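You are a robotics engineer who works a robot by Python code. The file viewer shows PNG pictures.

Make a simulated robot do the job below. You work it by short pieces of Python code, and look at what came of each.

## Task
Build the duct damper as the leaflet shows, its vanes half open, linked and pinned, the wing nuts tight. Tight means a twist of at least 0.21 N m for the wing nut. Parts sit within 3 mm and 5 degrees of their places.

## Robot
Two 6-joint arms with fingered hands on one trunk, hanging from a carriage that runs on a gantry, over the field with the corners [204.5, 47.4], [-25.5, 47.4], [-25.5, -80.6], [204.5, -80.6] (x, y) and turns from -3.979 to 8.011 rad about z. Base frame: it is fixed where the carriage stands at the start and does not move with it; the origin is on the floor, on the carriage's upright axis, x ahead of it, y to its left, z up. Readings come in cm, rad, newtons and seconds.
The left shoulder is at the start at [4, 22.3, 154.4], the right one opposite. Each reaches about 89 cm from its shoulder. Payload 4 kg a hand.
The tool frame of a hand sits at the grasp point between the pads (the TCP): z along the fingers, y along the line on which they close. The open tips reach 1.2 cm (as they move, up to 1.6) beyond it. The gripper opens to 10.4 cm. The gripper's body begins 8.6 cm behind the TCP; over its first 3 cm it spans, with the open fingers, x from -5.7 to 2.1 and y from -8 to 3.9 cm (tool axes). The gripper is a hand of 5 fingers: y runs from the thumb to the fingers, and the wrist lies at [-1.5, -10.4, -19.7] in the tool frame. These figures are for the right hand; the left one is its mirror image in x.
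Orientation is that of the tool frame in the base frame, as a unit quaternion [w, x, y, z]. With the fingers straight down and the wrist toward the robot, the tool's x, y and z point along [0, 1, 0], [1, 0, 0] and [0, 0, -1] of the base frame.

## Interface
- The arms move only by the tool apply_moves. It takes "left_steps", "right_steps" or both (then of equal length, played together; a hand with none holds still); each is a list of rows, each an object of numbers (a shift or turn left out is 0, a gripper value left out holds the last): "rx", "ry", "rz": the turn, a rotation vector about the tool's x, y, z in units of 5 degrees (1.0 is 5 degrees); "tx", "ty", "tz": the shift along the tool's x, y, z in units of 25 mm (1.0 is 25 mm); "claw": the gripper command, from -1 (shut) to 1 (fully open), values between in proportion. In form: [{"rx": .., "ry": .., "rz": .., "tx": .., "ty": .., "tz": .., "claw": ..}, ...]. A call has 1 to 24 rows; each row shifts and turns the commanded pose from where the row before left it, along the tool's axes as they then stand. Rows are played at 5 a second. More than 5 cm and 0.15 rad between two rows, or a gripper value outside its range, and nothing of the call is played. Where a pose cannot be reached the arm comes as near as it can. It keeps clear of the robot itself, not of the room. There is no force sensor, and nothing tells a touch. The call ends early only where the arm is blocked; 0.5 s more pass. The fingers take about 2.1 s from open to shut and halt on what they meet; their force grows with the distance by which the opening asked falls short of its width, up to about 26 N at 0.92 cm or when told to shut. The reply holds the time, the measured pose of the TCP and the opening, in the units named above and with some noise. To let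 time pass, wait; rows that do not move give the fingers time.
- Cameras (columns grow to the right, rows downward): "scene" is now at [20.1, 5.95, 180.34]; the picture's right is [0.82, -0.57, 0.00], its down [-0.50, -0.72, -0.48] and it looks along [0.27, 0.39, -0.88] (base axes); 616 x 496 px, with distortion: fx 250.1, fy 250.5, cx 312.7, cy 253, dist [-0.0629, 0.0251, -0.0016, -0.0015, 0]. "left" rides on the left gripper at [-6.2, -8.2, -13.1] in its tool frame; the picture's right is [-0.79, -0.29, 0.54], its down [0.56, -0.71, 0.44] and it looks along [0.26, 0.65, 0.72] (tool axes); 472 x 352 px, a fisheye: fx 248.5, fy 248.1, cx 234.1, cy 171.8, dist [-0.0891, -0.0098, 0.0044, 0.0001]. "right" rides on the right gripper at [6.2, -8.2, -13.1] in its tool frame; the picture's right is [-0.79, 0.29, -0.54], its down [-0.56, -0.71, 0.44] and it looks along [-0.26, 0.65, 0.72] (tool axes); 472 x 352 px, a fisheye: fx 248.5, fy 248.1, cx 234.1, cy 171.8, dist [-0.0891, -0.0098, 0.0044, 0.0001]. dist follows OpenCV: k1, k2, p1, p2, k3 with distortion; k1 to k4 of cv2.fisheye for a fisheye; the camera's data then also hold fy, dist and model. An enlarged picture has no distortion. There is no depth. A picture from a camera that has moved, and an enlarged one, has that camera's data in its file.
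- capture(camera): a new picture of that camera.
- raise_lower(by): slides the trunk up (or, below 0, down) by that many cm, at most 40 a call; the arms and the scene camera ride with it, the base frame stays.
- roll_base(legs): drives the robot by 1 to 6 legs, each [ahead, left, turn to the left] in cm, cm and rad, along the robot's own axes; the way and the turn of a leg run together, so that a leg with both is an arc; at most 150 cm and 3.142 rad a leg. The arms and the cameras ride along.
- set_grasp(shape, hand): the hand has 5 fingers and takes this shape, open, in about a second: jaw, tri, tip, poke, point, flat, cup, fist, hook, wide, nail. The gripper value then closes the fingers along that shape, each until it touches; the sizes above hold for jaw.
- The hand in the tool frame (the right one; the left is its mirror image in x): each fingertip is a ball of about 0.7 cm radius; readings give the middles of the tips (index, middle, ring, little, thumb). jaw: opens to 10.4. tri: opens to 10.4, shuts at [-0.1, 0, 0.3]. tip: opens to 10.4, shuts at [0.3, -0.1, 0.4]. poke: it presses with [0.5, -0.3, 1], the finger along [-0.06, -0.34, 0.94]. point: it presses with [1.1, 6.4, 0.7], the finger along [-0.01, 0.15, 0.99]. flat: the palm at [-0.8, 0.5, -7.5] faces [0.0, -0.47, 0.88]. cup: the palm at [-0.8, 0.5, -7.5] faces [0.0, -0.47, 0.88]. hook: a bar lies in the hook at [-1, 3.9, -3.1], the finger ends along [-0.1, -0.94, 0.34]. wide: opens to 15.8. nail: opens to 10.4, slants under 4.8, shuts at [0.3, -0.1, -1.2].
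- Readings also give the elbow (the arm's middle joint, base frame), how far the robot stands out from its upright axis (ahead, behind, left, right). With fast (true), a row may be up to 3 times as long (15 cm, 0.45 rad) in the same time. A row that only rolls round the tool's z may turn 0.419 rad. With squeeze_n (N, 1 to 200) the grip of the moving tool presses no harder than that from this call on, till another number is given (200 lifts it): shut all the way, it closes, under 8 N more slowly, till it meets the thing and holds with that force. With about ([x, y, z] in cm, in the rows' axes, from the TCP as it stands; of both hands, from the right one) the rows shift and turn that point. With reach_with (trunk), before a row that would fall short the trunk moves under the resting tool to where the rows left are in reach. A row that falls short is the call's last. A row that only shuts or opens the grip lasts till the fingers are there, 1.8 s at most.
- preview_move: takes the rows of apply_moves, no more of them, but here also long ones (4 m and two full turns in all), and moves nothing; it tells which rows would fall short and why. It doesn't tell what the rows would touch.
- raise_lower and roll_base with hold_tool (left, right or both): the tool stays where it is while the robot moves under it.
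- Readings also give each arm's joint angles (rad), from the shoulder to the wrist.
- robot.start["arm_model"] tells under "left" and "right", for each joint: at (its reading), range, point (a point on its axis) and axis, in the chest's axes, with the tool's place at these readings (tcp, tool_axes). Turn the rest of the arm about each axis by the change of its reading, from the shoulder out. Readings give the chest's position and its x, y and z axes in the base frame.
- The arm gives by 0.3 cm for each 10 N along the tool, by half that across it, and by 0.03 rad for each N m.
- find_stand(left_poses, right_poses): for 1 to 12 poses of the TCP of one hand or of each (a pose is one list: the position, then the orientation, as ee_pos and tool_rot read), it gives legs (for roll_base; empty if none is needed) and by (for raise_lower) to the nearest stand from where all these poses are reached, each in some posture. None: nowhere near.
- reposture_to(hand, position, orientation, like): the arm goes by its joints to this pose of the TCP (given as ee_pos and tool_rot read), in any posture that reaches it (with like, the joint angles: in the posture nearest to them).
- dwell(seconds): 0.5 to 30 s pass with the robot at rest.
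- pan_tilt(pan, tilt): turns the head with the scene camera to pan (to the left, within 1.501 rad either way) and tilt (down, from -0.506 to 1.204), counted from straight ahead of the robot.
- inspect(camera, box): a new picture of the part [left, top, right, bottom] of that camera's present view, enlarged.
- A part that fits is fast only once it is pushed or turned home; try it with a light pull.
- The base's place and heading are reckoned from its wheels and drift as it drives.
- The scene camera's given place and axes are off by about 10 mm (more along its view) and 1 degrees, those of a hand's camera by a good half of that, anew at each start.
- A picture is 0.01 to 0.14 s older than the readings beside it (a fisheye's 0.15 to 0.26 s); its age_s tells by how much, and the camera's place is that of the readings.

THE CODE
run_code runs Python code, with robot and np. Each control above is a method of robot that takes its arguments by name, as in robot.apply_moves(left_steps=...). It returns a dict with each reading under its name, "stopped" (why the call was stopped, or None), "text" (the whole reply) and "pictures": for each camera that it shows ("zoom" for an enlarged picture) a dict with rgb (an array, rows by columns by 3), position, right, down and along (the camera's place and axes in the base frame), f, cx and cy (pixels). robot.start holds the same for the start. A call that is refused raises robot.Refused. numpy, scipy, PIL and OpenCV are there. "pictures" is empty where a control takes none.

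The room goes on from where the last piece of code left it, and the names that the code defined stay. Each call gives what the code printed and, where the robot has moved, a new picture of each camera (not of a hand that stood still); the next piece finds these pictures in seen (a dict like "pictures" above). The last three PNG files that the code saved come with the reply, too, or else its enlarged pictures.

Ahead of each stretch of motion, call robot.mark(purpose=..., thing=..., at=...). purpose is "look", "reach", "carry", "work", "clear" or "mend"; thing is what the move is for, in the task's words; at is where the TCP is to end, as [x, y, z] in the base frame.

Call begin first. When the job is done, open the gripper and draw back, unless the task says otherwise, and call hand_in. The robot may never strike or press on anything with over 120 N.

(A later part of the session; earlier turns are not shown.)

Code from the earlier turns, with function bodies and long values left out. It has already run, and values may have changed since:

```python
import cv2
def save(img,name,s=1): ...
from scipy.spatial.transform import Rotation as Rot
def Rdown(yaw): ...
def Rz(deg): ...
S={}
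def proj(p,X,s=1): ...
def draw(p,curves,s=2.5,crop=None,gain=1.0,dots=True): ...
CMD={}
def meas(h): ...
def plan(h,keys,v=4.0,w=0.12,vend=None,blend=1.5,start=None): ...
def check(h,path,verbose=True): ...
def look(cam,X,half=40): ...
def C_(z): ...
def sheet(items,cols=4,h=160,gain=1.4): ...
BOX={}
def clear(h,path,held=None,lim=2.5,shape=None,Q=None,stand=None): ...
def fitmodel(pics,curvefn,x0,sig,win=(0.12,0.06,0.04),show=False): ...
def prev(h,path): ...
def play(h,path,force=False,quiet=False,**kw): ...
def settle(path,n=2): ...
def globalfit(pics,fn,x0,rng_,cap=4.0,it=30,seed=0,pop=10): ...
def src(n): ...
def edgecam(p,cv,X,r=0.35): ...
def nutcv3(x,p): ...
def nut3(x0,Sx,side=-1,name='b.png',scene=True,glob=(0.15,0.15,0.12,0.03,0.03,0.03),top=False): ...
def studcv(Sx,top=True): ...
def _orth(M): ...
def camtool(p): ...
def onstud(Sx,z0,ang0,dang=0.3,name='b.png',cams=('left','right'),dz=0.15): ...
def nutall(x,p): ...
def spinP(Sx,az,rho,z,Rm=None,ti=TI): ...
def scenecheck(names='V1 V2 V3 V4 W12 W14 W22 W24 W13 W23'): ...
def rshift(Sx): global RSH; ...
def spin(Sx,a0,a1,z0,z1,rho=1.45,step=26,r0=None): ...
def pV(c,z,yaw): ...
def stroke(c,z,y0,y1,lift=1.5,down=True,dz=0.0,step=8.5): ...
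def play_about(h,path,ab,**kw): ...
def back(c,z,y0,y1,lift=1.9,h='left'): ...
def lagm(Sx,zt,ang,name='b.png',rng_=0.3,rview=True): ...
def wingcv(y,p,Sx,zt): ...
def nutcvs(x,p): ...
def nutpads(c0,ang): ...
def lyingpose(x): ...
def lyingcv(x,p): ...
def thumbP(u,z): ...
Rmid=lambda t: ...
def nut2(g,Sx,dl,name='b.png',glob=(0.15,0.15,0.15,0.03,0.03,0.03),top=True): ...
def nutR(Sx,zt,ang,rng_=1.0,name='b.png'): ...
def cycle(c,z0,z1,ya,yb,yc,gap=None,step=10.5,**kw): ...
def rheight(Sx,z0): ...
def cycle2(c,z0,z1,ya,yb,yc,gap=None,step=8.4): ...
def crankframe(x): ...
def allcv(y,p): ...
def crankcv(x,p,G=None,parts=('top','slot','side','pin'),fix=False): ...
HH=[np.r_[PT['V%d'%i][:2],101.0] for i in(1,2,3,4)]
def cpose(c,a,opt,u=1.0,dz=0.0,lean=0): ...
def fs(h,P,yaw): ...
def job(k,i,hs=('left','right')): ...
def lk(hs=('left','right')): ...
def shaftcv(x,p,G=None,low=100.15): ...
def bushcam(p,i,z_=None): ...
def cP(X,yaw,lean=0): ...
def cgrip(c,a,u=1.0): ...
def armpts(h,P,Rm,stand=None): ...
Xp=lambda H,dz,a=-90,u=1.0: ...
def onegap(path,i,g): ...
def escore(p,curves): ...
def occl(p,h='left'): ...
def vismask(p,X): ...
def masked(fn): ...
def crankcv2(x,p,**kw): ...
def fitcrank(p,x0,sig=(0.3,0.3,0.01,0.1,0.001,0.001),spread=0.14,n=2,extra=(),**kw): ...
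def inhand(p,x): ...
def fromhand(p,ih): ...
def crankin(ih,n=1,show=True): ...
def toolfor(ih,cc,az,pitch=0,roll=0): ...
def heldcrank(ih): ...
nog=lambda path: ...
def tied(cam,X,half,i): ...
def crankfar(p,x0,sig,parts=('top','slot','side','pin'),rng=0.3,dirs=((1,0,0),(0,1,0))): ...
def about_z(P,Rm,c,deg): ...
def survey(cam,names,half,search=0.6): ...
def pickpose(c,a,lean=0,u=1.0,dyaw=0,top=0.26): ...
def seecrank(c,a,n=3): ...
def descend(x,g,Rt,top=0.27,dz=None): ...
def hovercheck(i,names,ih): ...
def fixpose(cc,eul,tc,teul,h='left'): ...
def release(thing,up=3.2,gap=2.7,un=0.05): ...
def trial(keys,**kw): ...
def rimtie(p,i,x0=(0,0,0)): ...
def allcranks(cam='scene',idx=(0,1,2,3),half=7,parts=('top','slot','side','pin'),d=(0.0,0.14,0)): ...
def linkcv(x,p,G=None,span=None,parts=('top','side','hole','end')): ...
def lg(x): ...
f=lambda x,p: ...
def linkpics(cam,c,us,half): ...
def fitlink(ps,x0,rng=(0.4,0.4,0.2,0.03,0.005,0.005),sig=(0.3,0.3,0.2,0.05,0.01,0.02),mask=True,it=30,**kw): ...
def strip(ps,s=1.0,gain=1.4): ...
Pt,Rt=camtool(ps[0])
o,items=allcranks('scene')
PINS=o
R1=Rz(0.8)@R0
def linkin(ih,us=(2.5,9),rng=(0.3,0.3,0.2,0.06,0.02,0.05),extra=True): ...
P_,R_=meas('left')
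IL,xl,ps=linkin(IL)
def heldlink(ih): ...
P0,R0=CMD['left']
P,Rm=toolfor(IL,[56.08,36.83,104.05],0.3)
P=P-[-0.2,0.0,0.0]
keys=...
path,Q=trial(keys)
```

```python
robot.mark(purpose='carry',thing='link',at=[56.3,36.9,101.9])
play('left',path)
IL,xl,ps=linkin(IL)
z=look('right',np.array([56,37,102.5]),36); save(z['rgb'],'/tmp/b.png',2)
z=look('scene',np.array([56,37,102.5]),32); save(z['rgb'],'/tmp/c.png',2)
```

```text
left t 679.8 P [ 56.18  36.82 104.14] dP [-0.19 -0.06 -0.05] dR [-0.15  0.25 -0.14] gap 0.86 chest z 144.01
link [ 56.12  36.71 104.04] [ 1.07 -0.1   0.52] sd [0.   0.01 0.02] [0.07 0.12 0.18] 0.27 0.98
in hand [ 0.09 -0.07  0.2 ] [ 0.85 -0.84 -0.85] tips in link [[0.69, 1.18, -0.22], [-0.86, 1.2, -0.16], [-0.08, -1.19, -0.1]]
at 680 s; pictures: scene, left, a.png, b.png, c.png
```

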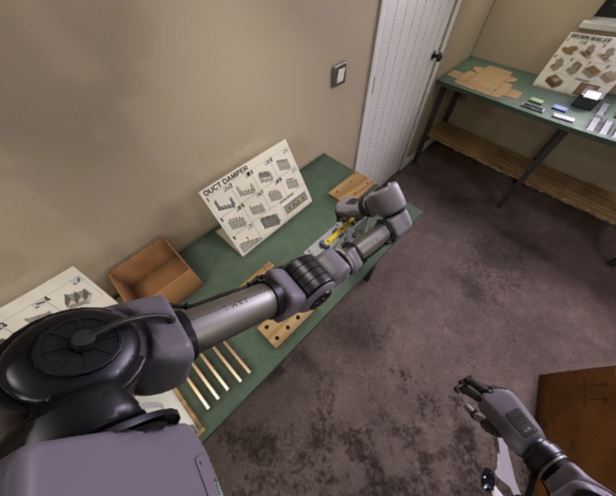

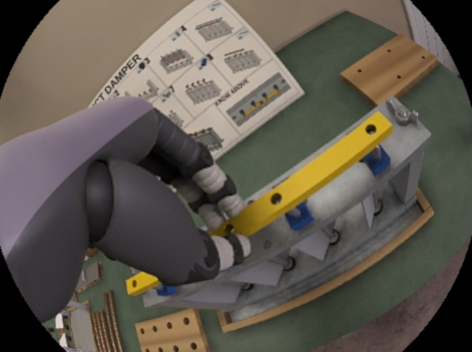

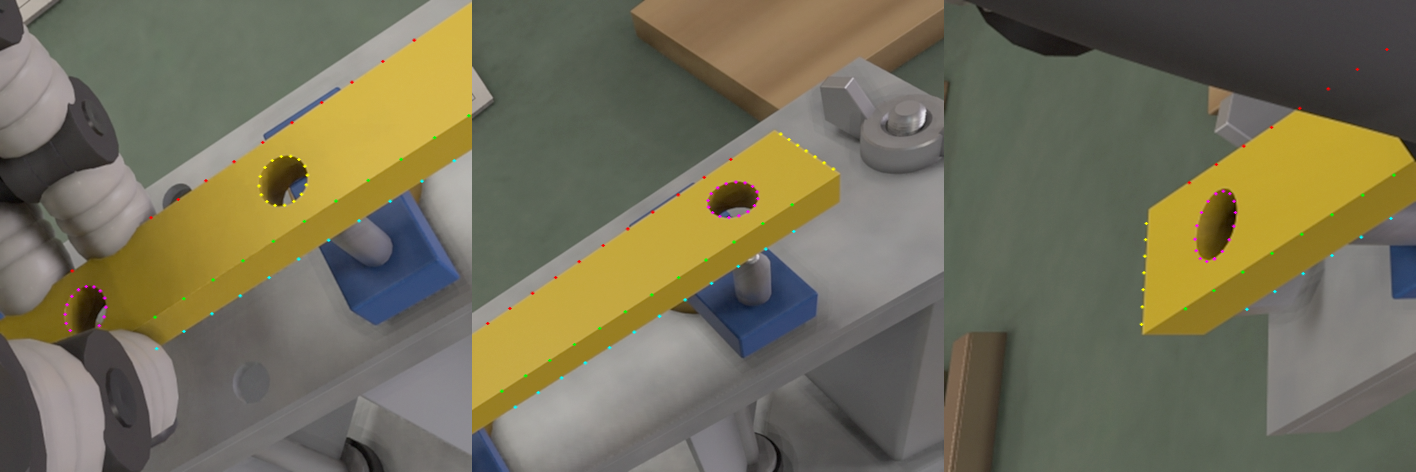

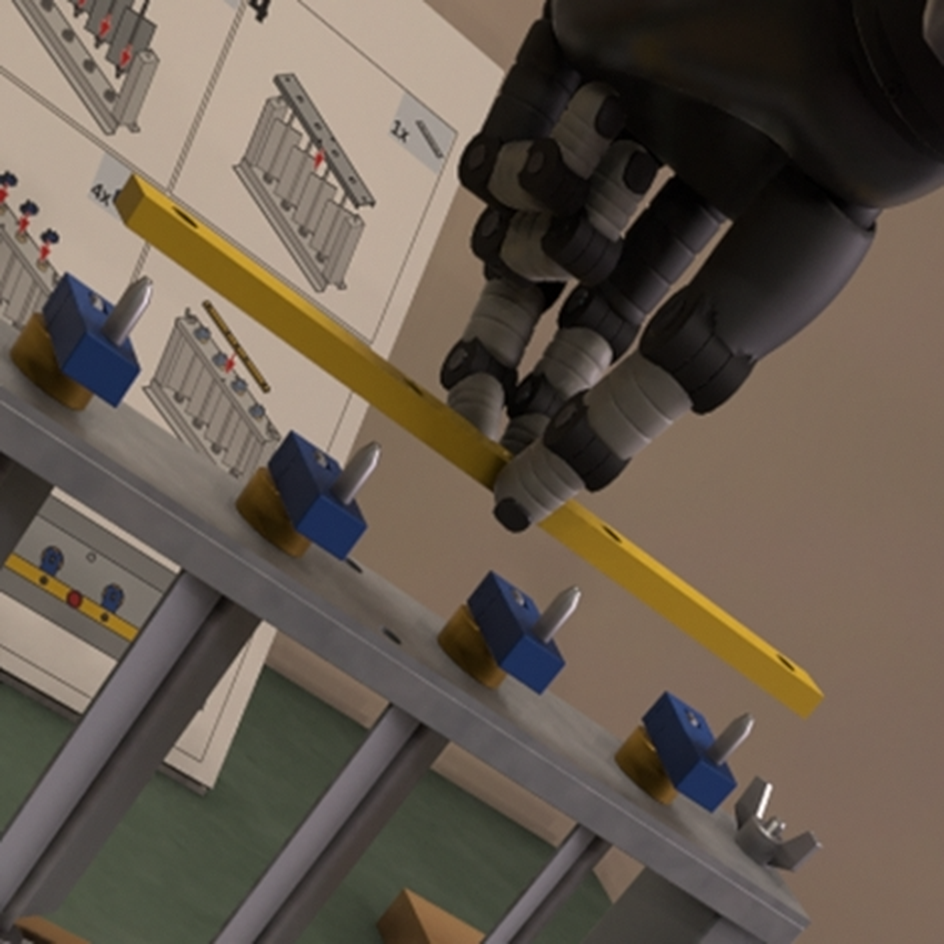

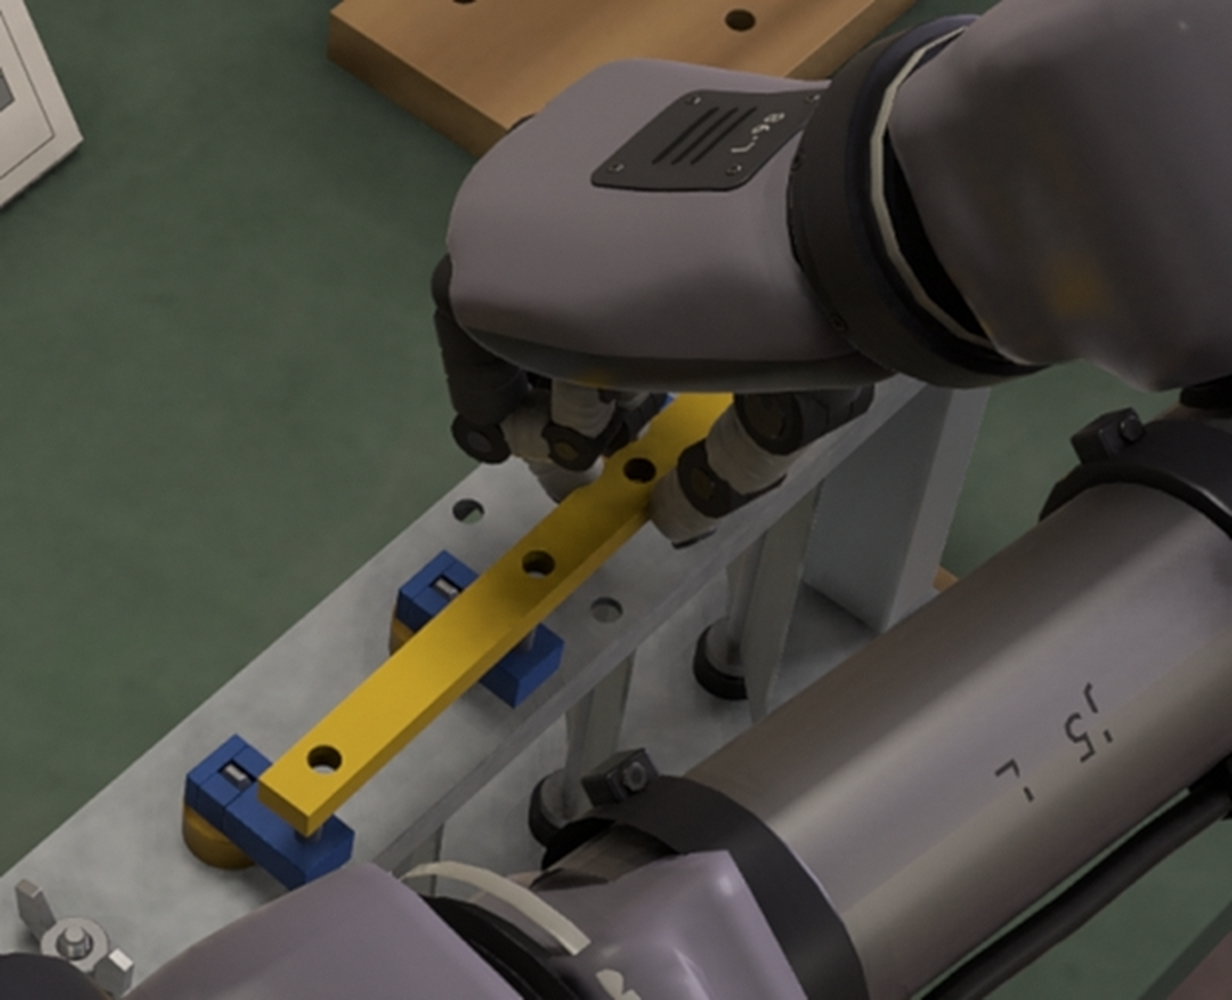

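```python
def hidden_by_link(p,X,xl_):
    c,Rm=crankframe(xl_); o=Rm.T@(p['position']-c); D=(X-p['position'])@Rm; lo=np.array([-11.9,-0.8,-0.9]); hi=np.array([11.9,0.8,0.1])
    t1=(lo-o)/D; t2=(hi-o)/D; a=np.minimum(t1,t2).max(1); b=np.maximum(t1,t2).min(1); return (a<b)&(a<0.995)
def bundle(views,xl0,cr=None,it=2):
    "views: (cam, centre, half, crank ids, link?)"
    cr=cr or PINS; cams=sorted({v[0] for v in views}); ps=[]
    for cam,X,half,ids,lk in views:
        p=C_(look(cam,np.array(X,float),half)); p['ids']=ids; p['lk']=lk; p['k']=6+4*cams.index(cam); p['sub']={}; ps.append(p)
    O=np.array([56,38,101.])
    def f(x,p):
        d=x[p['k']:p['k']+3]; Rk=Rz(np.degrees(x[p['k']+3])); out=[]
        for key in list(p['ids'])+(['L'] if p['lk'] else []):
            q=p['sub'].setdefault(key,{k:v for k,v in p.items() if k not in('sub','_vis','_mk')})
            cv=linkcv(x[:6],q) if key=='L' else crankcv(cr[key],q,parts=('top','side','pin'))
            if '_mk' not in q:
                H_,W_=p['rgb'].shape[:2]; q['_mk']=[]
                for X,_ in cv:
                    uv=proj(p,X); m=(uv[:,0]>8)&(uv[:,0]<W_-8)&(uv[:,1]>8)&(uv[:,1]<H_-8)
                    if key!='L': m&=~hidden_by_link(p,X,x[:6])
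                    if p['cam']=='left': m&=vismask(q,X)
                    q['_mk'].append(m)
            out+=[((X[m]-O)@Rk.T+O+d,pol) for (X,pol),m in zip(cv,q['_mk']) if m.sum()>=2]
        return out
    x=np.r_[xl0,np.zeros(4*len(cams))]
    for j,cam in enumerate(cams):
        k=6+4*j; sub=[p for p in ps if p['cam']==cam and p['ids']]; lk=[p['lk'] for p in sub]
        for p in sub: p['lk']=False; f(x,p)
        def g(d,p): y=x.copy(); y[k:k+3]=d; return f(y,p)
        d,s=globalfit(sub,g,np.zeros(3),np.array([0.4,0.4,0.35]),it=25,pop=10); d,sd,e=fitmodel(sub,g,d*1.0,[0.2,0.2,0.2],win=(0.08,0.05)); x[k:k+3]=d; print(cam,'sees the cranks shifted by',d,round(s,2))
        for p,l in zip(sub,lk): p['lk']=l
    sub=[p for p in ps if p['lk']]
    for p in sub: f(x,p)
    def g(y,p):
        z=x.copy(); z[:6]=y; ids=p['ids']; p['ids']=[]; r=f(z,p); p['ids']=ids; return r
    y,s=globalfit(sub,g,x[:6],np.array([0.35,0.35,0.3,0.012,0.012,0.02]),it=40,pop=10); x[:6]=y
    x,sd,e=fitmodel(ps,f,x,np.r_[0.3,0.3,0.3,0.03,0.03,0.03,np.tile([0.2,0.2,0.2,0.003],len(cams))],win=(0.08,0.05,0.04))
    print('link',x[:3],np.degrees(x[3:6]),'sd',sd[:3],np.degrees(sd[3:6]),round(e,2),round(s,2),{c:(x[6+4*j:9+4*j].round(2).tolist(),np.degrees(x[9+4*j]).round(2)) for j,c in enumerate(cams)})
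    for p in ps: p['cv']=[c for c,_ in f(x,p)]
    c,Rm=crankframe(x[:6])
    for i,u in enumerate((-10.5,-3.5,3.5,10.5)):
        h=c+Rm@[u,0,-0.8]; cc,Rc=crankframe(cr[i]); w=np.clip(h[2]-(cc+Rc@[2.095,0,0])[2],0,1.6); print(i,'hole bottom - pin axis',(h-(cc+Rc@[2.095,0,w]))[:2],'over crank',round(h[2]-(cc+Rc@[2.095,0,0])[2],2))
    return x,ps
def VW(z): return [('left',(58.5,37,z-1.5),52,[2],True),('left',(65.5,37,z-1.5),52,[3],True),('left',(46,36.5,z-2),30,[],True),('scene',(47,37.5,z-1.5),12,[0],True),('scene',(52.5,37.5,z-1.5),12,[1],True),('right',(48.5,37.5,z-1.5),18,[0,1],True),('right',(63,37.5,z-1.5),18,[2,3],True)]
xb,ps=bundle(VW(104),xl)
save(np.vstack([strip(ps[:4],0.8),strip(ps[3:],0.8)]),'/tmp/a.png')
```

```text
left sees the cranks shifted by [ 0.1  -0.13 -0.05] 0.95
right sees the cranks shifted by [0.09 0.13 0.3 ] 0.99
scene sees the cranks shifted by [ 0.01 -0.13 -0.01] 0.95
Traceback (most recent call last):
  File "code375", line 44, in <module>
    xb,ps=bundle(VW(104),xl)
          ~~~~~~^^^^^^^^^^^^
  File "code375", line 35, in bundle
    y,s=globalfit(sub,g,x[:6],np.array([0.35,0.35,0.3,0.012,0.012,0.02]),it=40,pop=10); x[:6]=y
        ~~~~~~~~~^^^^^^^^^^^^^^^^^^^^^^^^^^^^^^^^^^^^^^^^^^^^^^^^^^^^^^^^^^^^^^^^^^^^^
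  File "code88", line 13, in globalfit
    x0=np.array(x0,float); r=differential_evolution(sc,list(zip(x0-rng_,x0+rng_)),popsize=pop,maxiter=it,tol=1e-3,seed=seed,polish=False,x0=x0); return r.x,-r.fun/len(pics)/cap
                             ~~~~~~~~~~~~~~~~~~~~~~^^^^^^^^^^^^^^^^^^^^^^^^^^^^^^^^^^^^^^^^^^^^^^^^^^^^^^^^^^^^^^^^^^^^^^^^^^^^^^^^^^^^^^^^^^^^
RuntimeError: The map-like callable must be of the form f(func, iterable), returning a sequence of numbers the same length as 'iterable'
at 680 s; pictures: 3360_zoom.png, 3362_zoom.png, 3364_zoom.png
```

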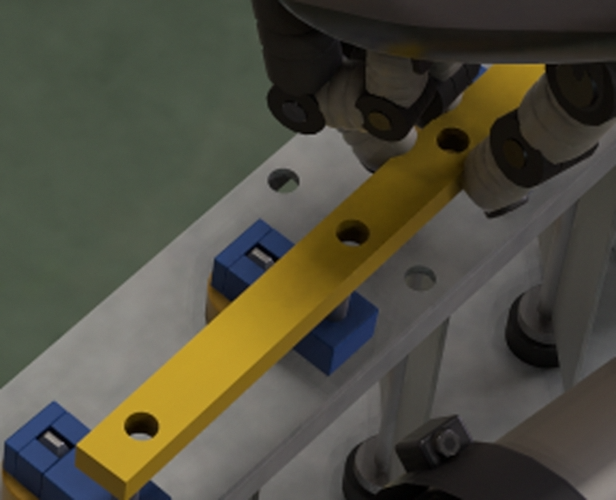

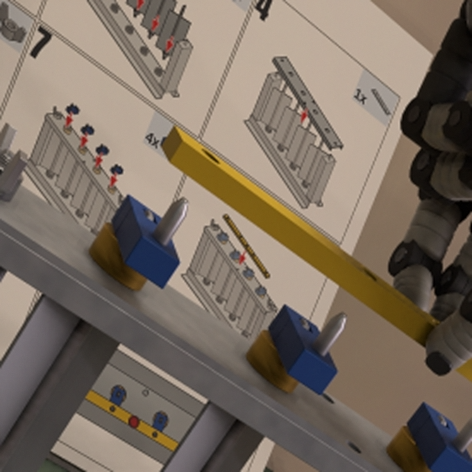

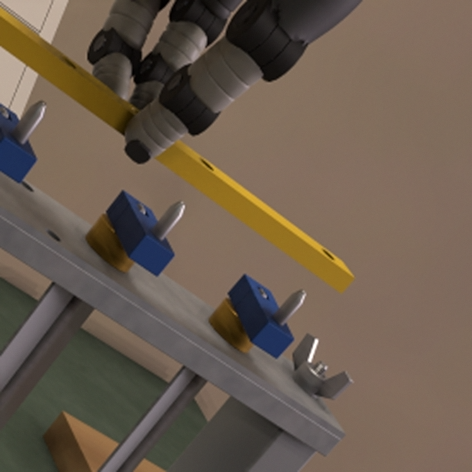

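```python
_vm=vismask
def vismask(p,X):
    m=_vm(p,X)
    if p.get('lk') is not None and p['cam']=='left': m=np.where(X[:,0]<49,X[:,0]<46.6,m)
    return m
xb,ps=bundle(VW(104),xl)
save(np.vstack([strip(ps[:4],0.8),strip(ps[3:],0.8)]),'/tmp/a.png')
```

```text
left sees the cranks shifted by [ 0.1  -0.13 -0.05] 0.94
right sees the cranks shifted by [0.08 0.12 0.31] 0.99
scene sees the cranks shifted by [ 0.01 -0.14 -0.01] 0.95
link [ 56.03  36.79 104.13] [ 1.31 -0.05  0.26] sd [0. 0. 0.] [0.02 0.02 0.1 ] 0.54 0.92 {'left': ([0.11, -0.07, -0.11], np.float64(-0.24)), 'right': ([-0.04, -0.11, 0.36], np.float64(0.48)), 'scene': ([0.09, -0.14, -0.16], np.float64(-0.41))}
0 hole bottom - pin axis [-0.04 -0.28] over crank 2.37
1 hole bottom - pin axis [-0.06 -0.13] over crank 2.4
2 hole bottom - pin axis [-0.08  0.02] over crank 2.39
3 hole bottom - pin axis [-0.02  0.21] over crank 2.48
at 680 s; pictures: a.png
```

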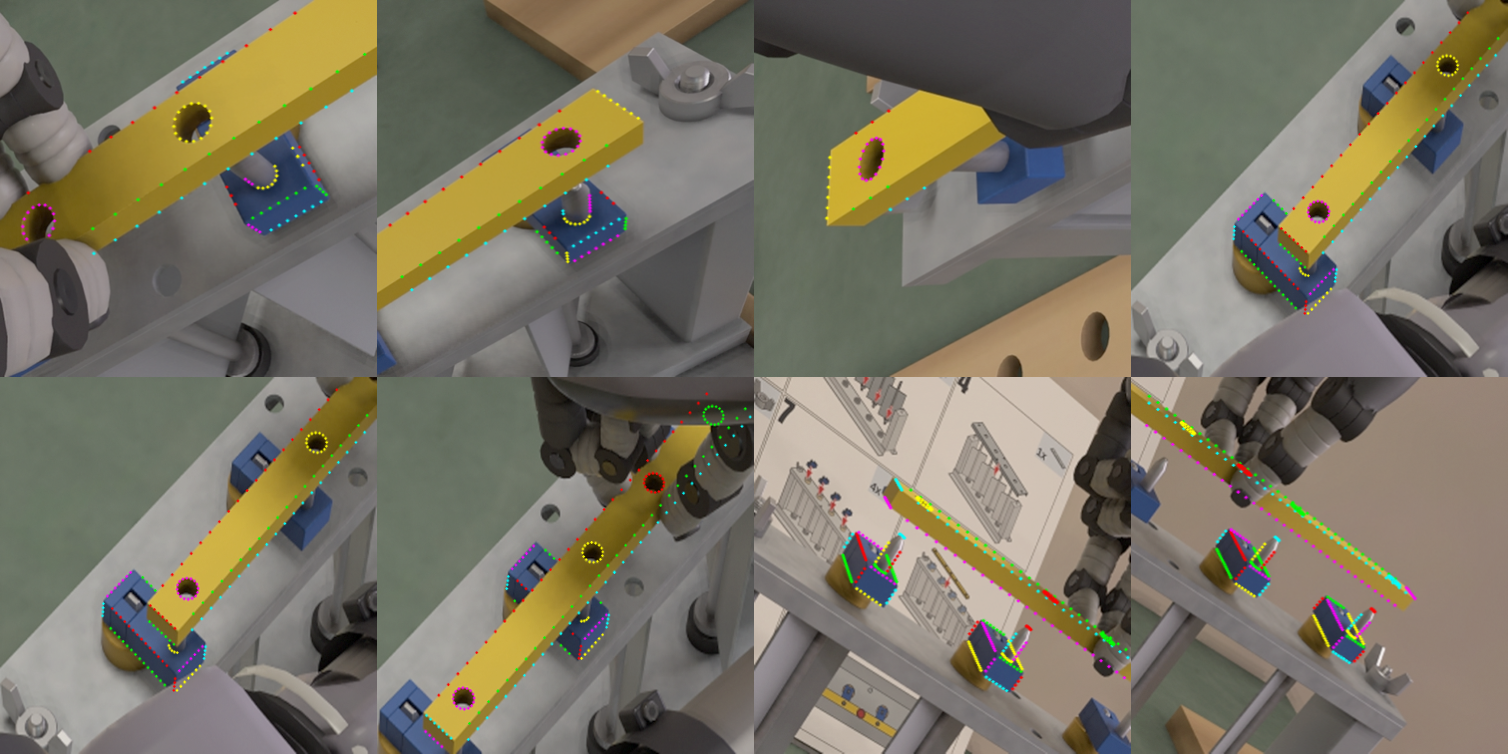

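```python
P,Rm=fixpose(xb[:3],np.degrees(xb[3:6]),[56.08,36.84,103.58],[-0.05,0,0.5])
path=nog(settle(plan('left',[(P,Rm,None,0.25)],w=0.012,blend=0),1)); play('left',path)
xl=np.r_[56.08,36.84,103.58,0,0,0.01]
xb,ps=bundle(VW(103.6),xl)
save(np.vstack([strip(ps[:4],0.8),strip(ps[3:],0.8)]),'/tmp/a.png')
```

```text
left t 680.9 P [ 56.42  36.86 103.46] dP [-0.   -0.07 -0.17] dR [-0.51  0.23 -0.39] gap 0.86 chest z 144.01
left sees the cranks shifted by [ 0.07 -0.04  0.04] 0.95
right sees the cranks shifted by [0.11 0.15 0.31] 0.99
scene sees the cranks shifted by [ 0.01 -0.13 -0.03] 0.97
link [ 56.15  36.78 103.34] [-0.41 -0.03  0.33] sd [0. 0. 0.] [0.02 0.01 0.1 ] 0.53 0.94 {'left': ([0.04, -0.03, 0.06], np.float64(-0.12)), 'right': ([-0.04, -0.15, 0.37], np.float64(0.65)), 'scene': ([-0.01, -0.16, 0.01], np.float64(-0.05))}
0 hole bottom - pin axis [0.08 0.03] over crank 1.58
1 hole bottom - pin axis [ 0.06 -0.03] over crank 1.61
2 hole bottom - pin axis [ 0.04 -0.09] over crank 1.6
3 hole bottom - pin axis [ 0.1 -0.1] over crank 1.69
at 681 s; pictures: scene, left, a.png
```

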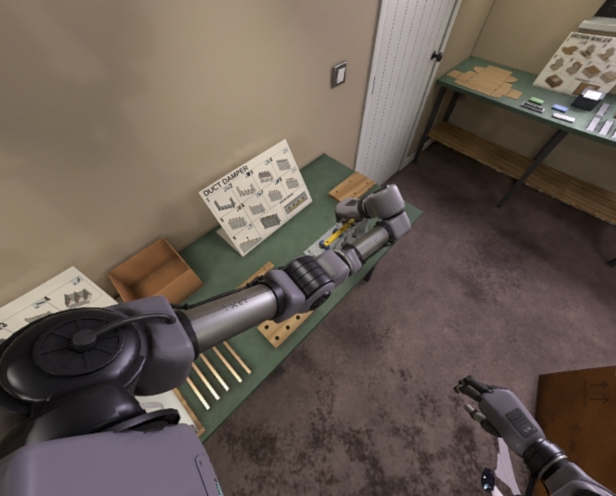

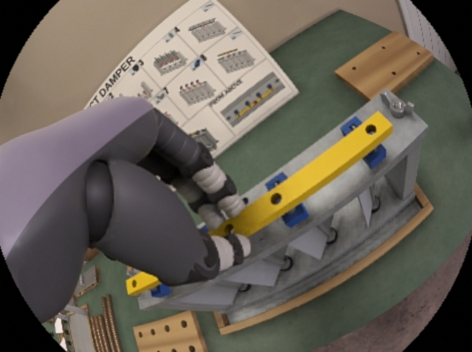

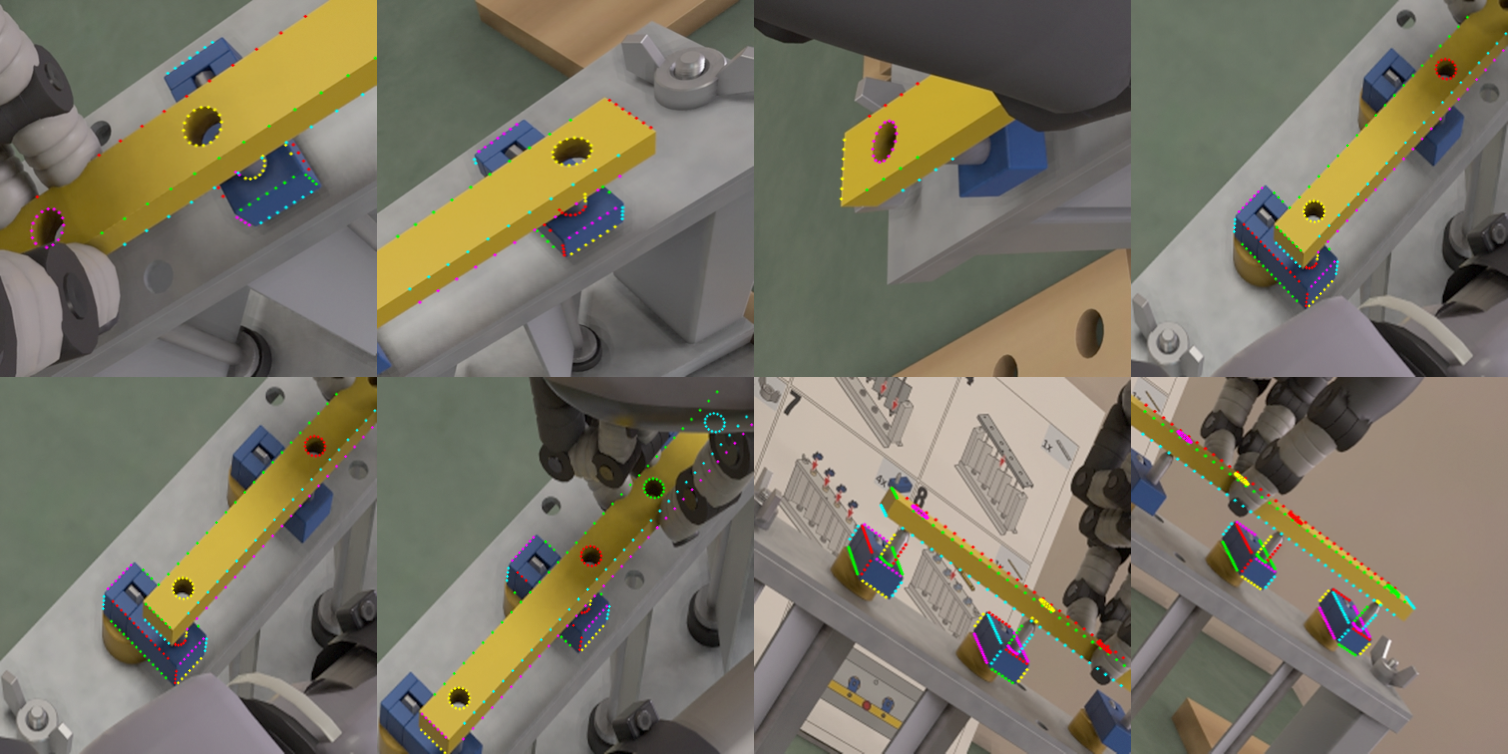

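```python
P,Rm=fixpose(xb[:3],np.degrees(xb[3:6]),[56.10,36.84,103.34],[-0.1,0,0.4])
play('left',[(P+[0,0.06*d,-d],Rm,None) for d in (0.1,0.3,0.55,0.85,0.85)])
xl=np.r_[56.08,36.88,102.5,0,0,0.01]
xb,ps=bundle(VW(102.8),xl)
save(np.vstack([strip(ps[:4],0.8),strip(ps[3:],0.8)]),'/tmp/a.png'); print(S['left_fingertips'])
```

```text
left t 682.1 P [ 56.15  36.79 102.76] dP [-0.22 -0.25 -0.02] dR [-0.57  0.2  -0.69] gap 0.96 chest z 144.01
left sees the cranks shifted by [0.16 0.03 0.1 ] 1.0
right sees the cranks shifted by [0.1  0.16 0.28] 0.96
scene sees the cranks shifted by [ 0.01 -0.14 -0.02] 1.0
link [ 56.02  36.82 102.5 ] [ 0.06 -0.4   0.41] sd [0. 0. 0.] [0.02 0.01 0.1 ] 0.49 0.93 {'left': ([0.16, 0.08, 0.01], np.float64(-0.37)), 'right': ([-0.04, -0.1, 0.35], np.float64(0.44)), 'scene': ([0.02, -0.12, -0.02], np.float64(0.1))}
0 hole bottom - pin axis [-0.04 -0.05] over crank 0.67
1 hole bottom - pin axis [-0.07 -0.06] over crank 0.74
2 hole bottom - pin axis [-0.09 -0.06] over crank 0.78
3 hole bottom - pin axis [-0.03 -0.03] over crank 0.91
[[-0.65, 1.11, 0.28], [1.01, 0.95, 0.37], [2.69, -0.41, -6.52], [4.28, -0.79, -7.12], [0.15, -1.26, 0.28]]
at 682 s; pictures: scene, left, a.png
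```

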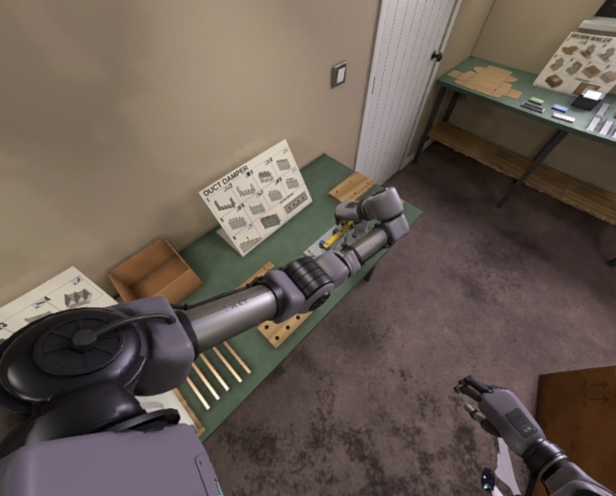

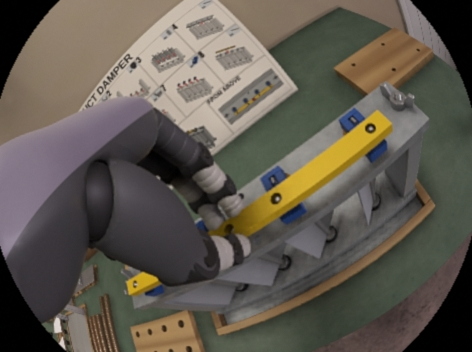

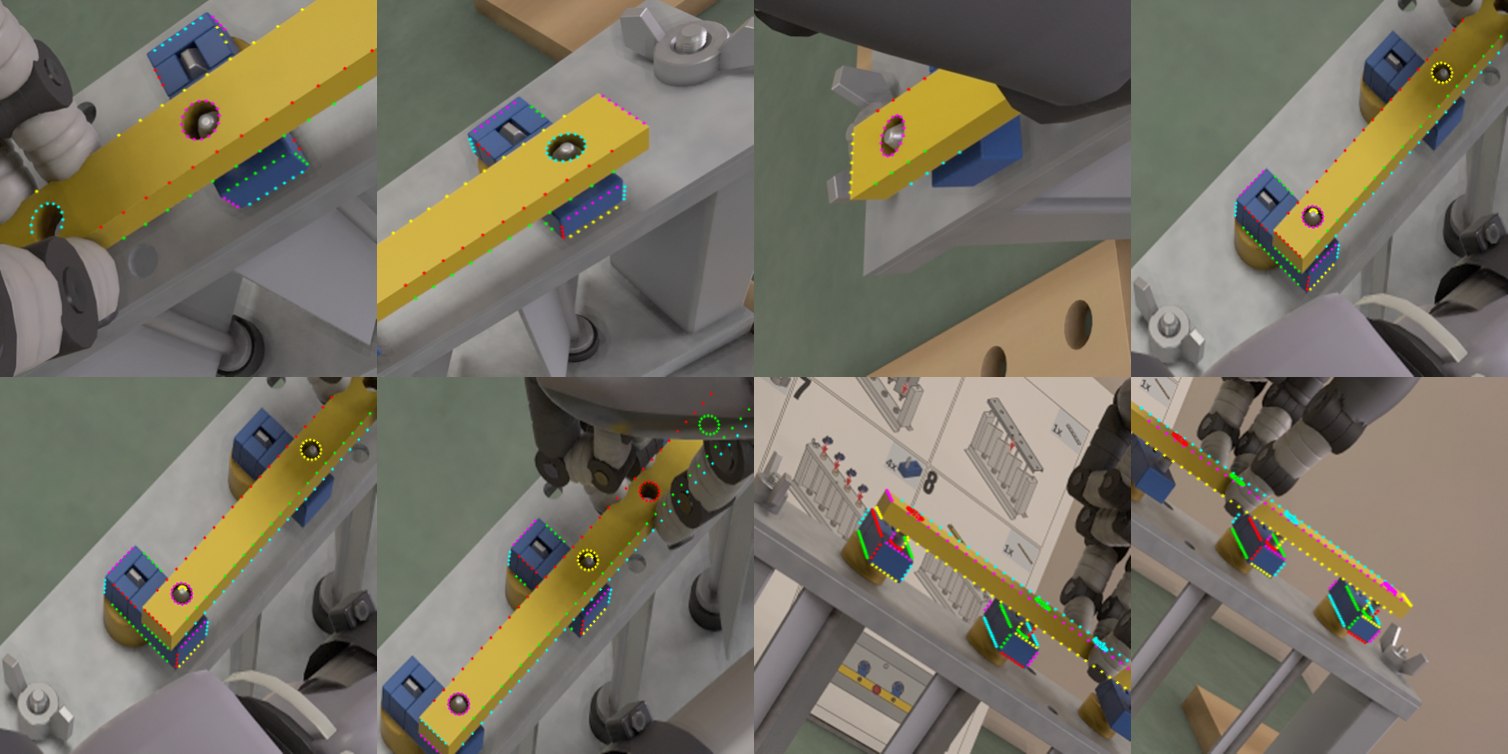

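```python
P0,R0=CMD['left']
play('left',[(P0+[0.06*d/0.62,0.08*d/0.62,-d],R0,None) for d in (0.25,0.45,0.57,0.62,0.62)])
xl=np.r_[56.07,36.9,101.88,0,0,0.01]
xb,ps=bundle(VW(102.4),xl)
save(np.vstack([strip(ps[:4],0.8),strip(ps[3:],0.8)]),'/tmp/a.png'); print(S['left_fingertips'])
```

```text
left t 683.1 P [ 56.35  37.   102.08] dP [-0.08 -0.12 -0.08] dR [-0.57  0.2  -0.69] gap 0.97 chest z 144.01
left sees the cranks shifted by [0.01 0.02 0.03] 1.0
right sees the cranks shifted by [0.1  0.22 0.27] 0.96
scene sees the cranks shifted by [ 0.02 -0.11 -0.04] 1.0
link [ 56.15  36.97 101.9 ] [ 0.34 -0.45  0.9 ] sd [0. 0. 0.] [0.02 0.02 0.1 ] 0.5 0.93 {'left': ([0.0, -0.01, 0.08], np.float64(0.19)), 'right': ([-0.07, -0.04, 0.34], np.float64(1.14)), 'scene': ([0.05, -0.09, -0.09], np.float64(0.04))}
0 hole bottom - pin axis [0.09 0.03] over crank 0.06
1 hole bottom - pin axis [0.05 0.05] over crank 0.14
2 hole bottom - pin axis [0.04 0.09] over crank 0.18
3 hole bottom - pin axis [0.09 0.12] over crank 0.32
[[-0.65, 1.11, 0.28], [1.01, 0.95, 0.37], [2.69, -0.41, -6.52], [4.28, -0.79, -7.12], [0.15, -1.26, 0.28]]
at 683 s; pictures: scene, left, a.png
```

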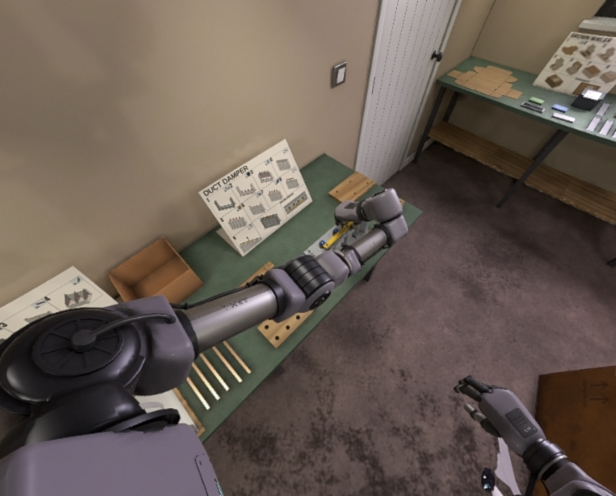

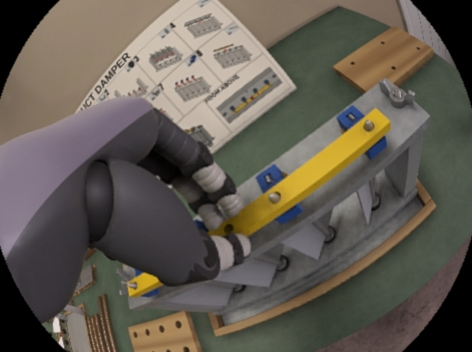

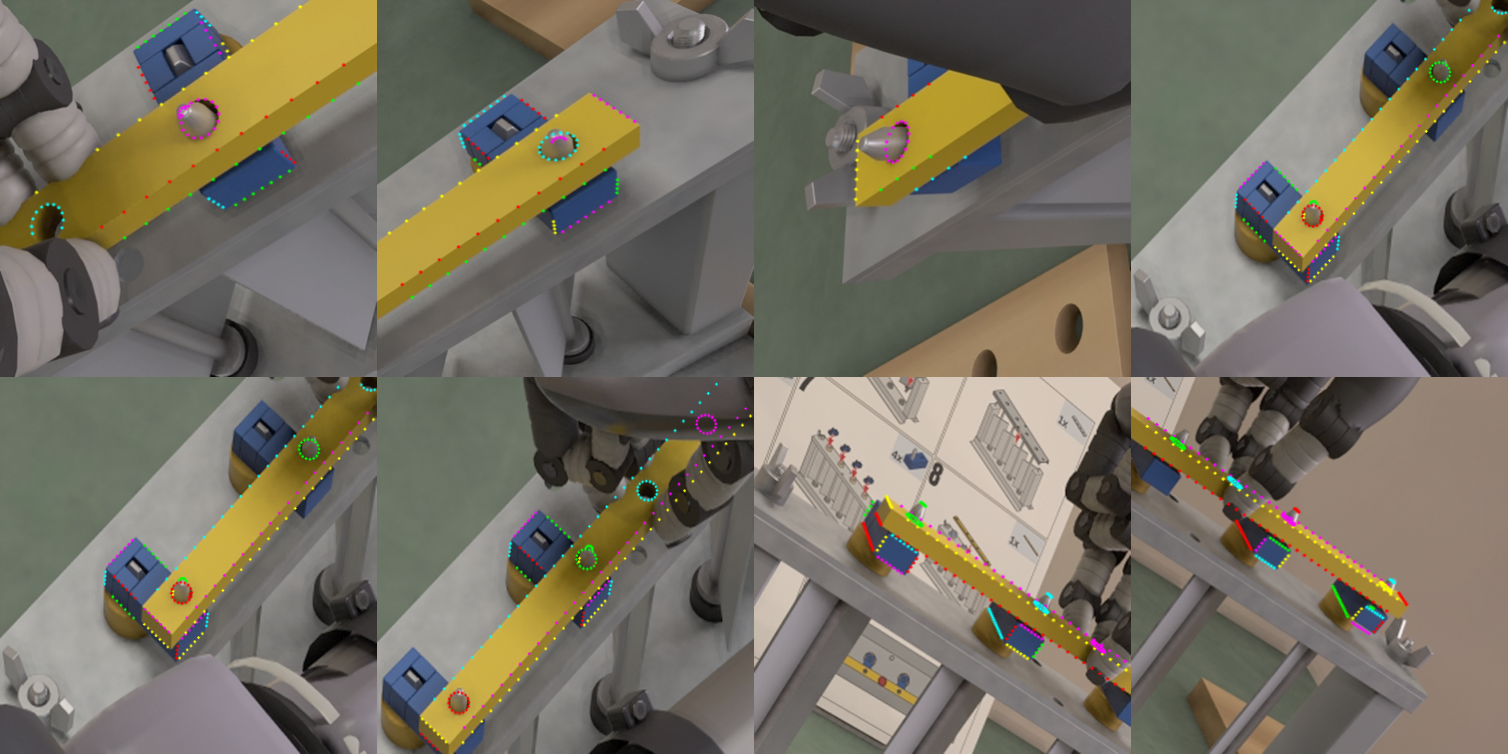

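```python
P,Rm=fixpose(xb[:3],np.degrees(xb[3:6]),[56.09,36.93,101.81],[0.15,0.0,1.2])
play('left',[(P,Rm,None),(P,Rm,None)],quiet=True)
release('link',3.6,gap=2.6,un=0.0)
def restcheck(views,xl0,show=True):
    "link and cranks at rest; each crank fitted with the link masked"
    xb,ps=bundle(views,xl0); out={}
    for i in range(4):
        sub=[]
        for p in ps:
            if i in p['ids'] and p['cam']!='right':
                q={k:v for k,v in p.items() if k not in('sub','cv')}; q['position']=p['position']-xb[p['k']:p['k']+3]; sub.append(q)
        def f(x,p):
            cv=crankcv2(x,p,parts=('top','side','slot'))
            if '_m2' not in p: p['_m2']=[~hidden_by_link(p,X,xb[:6])&(vismask(p,X) if p['cam']=='left' else True) for X,_ in cv]
            return [(X[m],0) for (X,_),m in zip(cv,p['_m2']) if m.sum()>=2]
        if sub:
            x,sd,e=fitmodel(sub,f,PINS[i],[0.1,0.1,0.05,0.05,0.05,0.05],win=(0.08,0.05,0.04)); out[i]=x; print('crank',i,x[:3],np.degrees(x[3:]),'sd',np.degrees(sd[3:]),round(e,2))
    if show: save(np.vstack([strip(ps[:4],0.8),strip(ps[-4:],0.8)]),'/tmp/a.png')
    return xb,out
xb,oc=restcheck(VW(102.4)[:2]+VW(102.4)[3:],np.r_[56.08,36.92,101.76,0,0,0.04])
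```

```text
left t 686.2 P [ 56.3   37.   105.71] dP [-0.08 -0.07  0.04] dR [-0.41  0.1  -0.5 ] gap 2.76 chest z 144.01
left sees the cranks shifted by [0.03 0.01 0.14] 0.97
right sees the cranks shifted by [0.1  0.18 0.14] 1.0
scene sees the cranks shifted by [ 0.01 -0.12 -0.02] 0.87
link [ 56.06  36.78 101.78] [ 0.17 -0.16  6.38] sd [0. 0. 0.] [0.02 0.02 0.11] 0.47 0.95 {'left': ([0.04, 0.03, 0.1], np.float64(-0.05)), 'right': ([0.12, 0.21, 0.13], np.float64(-0.04)), 'scene': ([0.08, -0.07, -0.16], np.float64(-0.14))}
0 hole bottom - pin axis [-0.   -0.05] over crank 0.0
1 hole bottom - pin axis [-0.04 -0.05] over crank 0.04
2 hole bottom - pin axis [-0.06 -0.04] over crank 0.05
3 hole bottom - pin axis [-0.01 -0.03] over crank 0.16
crank 0 [ 45.61  38.97 101.06] [-89.6    8.69  -0.36] sd [0.43 0.81 0.46] 0.55
crank 1 [ 52.5   38.9  101.25] [-89.02   7.32  -0.18] sd [0.37 0.71 0.43] 0.56
crank 2 [ 59.64  38.96 101.16] [-90.01   3.49   0.41] sd [0.24 0.69 0.41] 0.71
crank 3 [ 66.55  38.99 101.08] [-89.16   7.97  -0.47] sd [0.28 0.71 0.47] 0.46
at 686 s; pictures: scene, left, a.png
```

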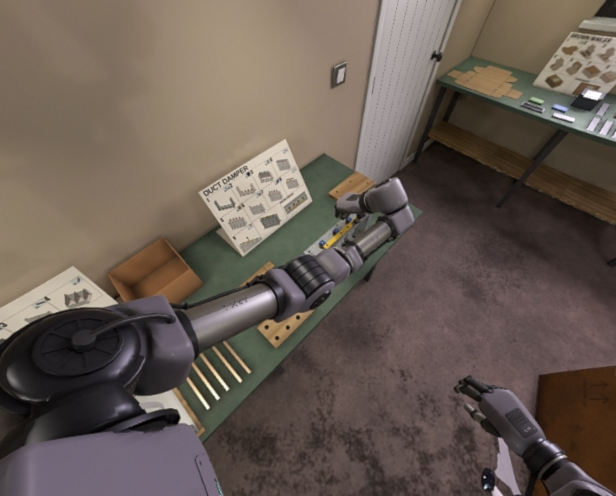

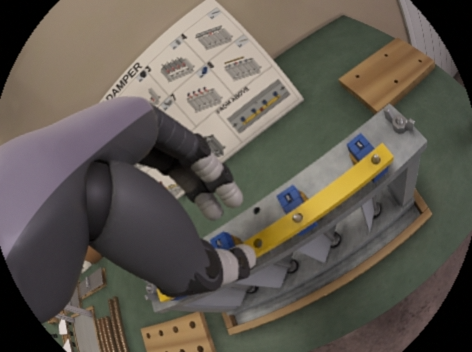

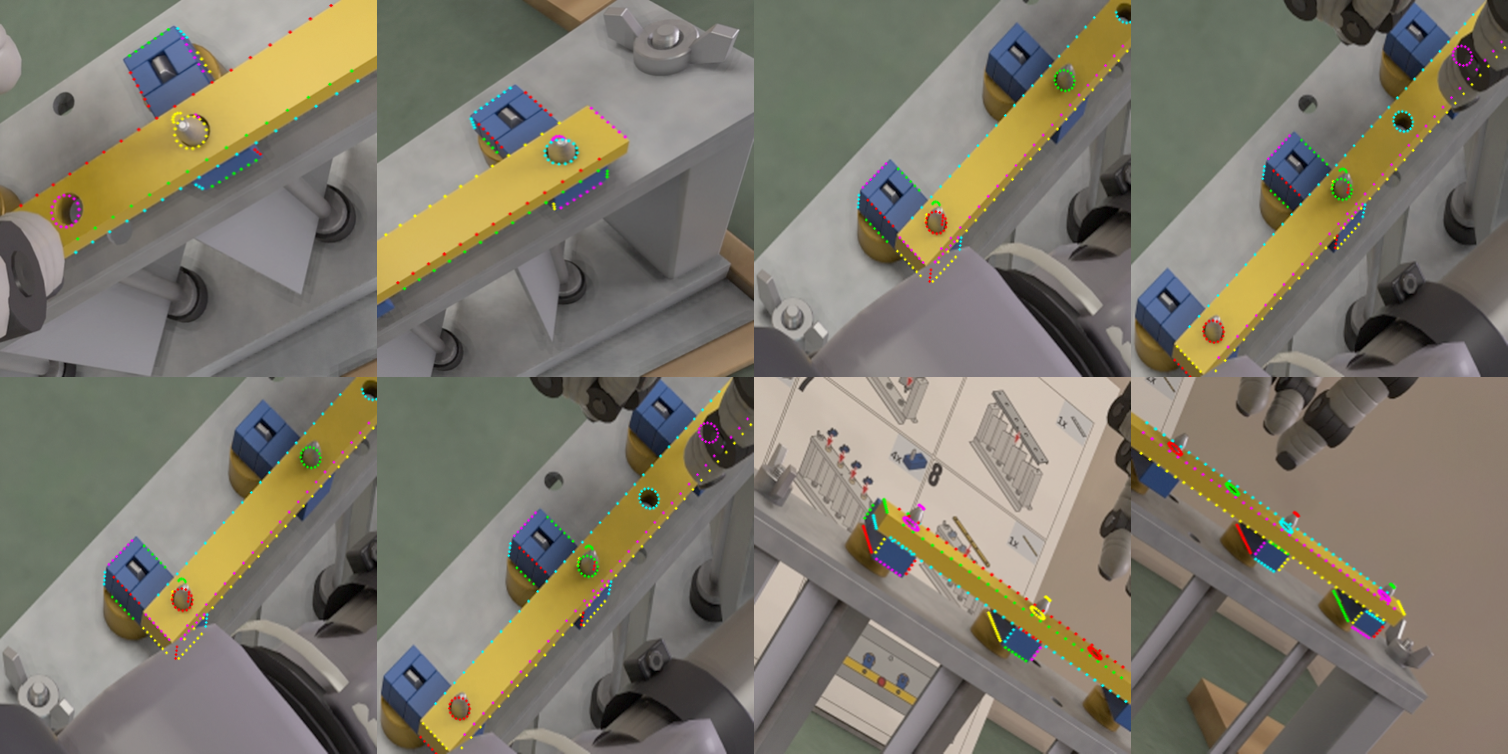

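```python
ims=[]
for i in range(4):
    z=look('right',HH[i]+[0,-1.2,-0.2],5.5); ims.append(cv2.resize(z['rgb'],(472,472)))
save(np.hstack(ims[:2]),'/tmp/a.png',1.6); save(np.hstack(ims[2:]),'/tmp/b.png',1.6)
z=look('left',np.array([45,72,87.]),70); save(z['rgb'],'/tmp/c.png',2.5)
ps=[C_(look('left',np.array([xx,36.8,101.5]),45)) for xx in (58.5,65.5)]
xl=fitlink(ps,xb[:6],rng=(0.2,0.2,0.2,0.01,0.01,0.04),sig=(0.3,0.3,0.2,0.05,0.03,0.08))
```

```text
link [ 56.16  36.89 101.74] [ 0.15 -0.04  6.39] sd [0.   0.01 0.02] [0.07 0.14 0.18] 0.27 0.98
at 686 s; pictures: a.png, b.png, c.png
```

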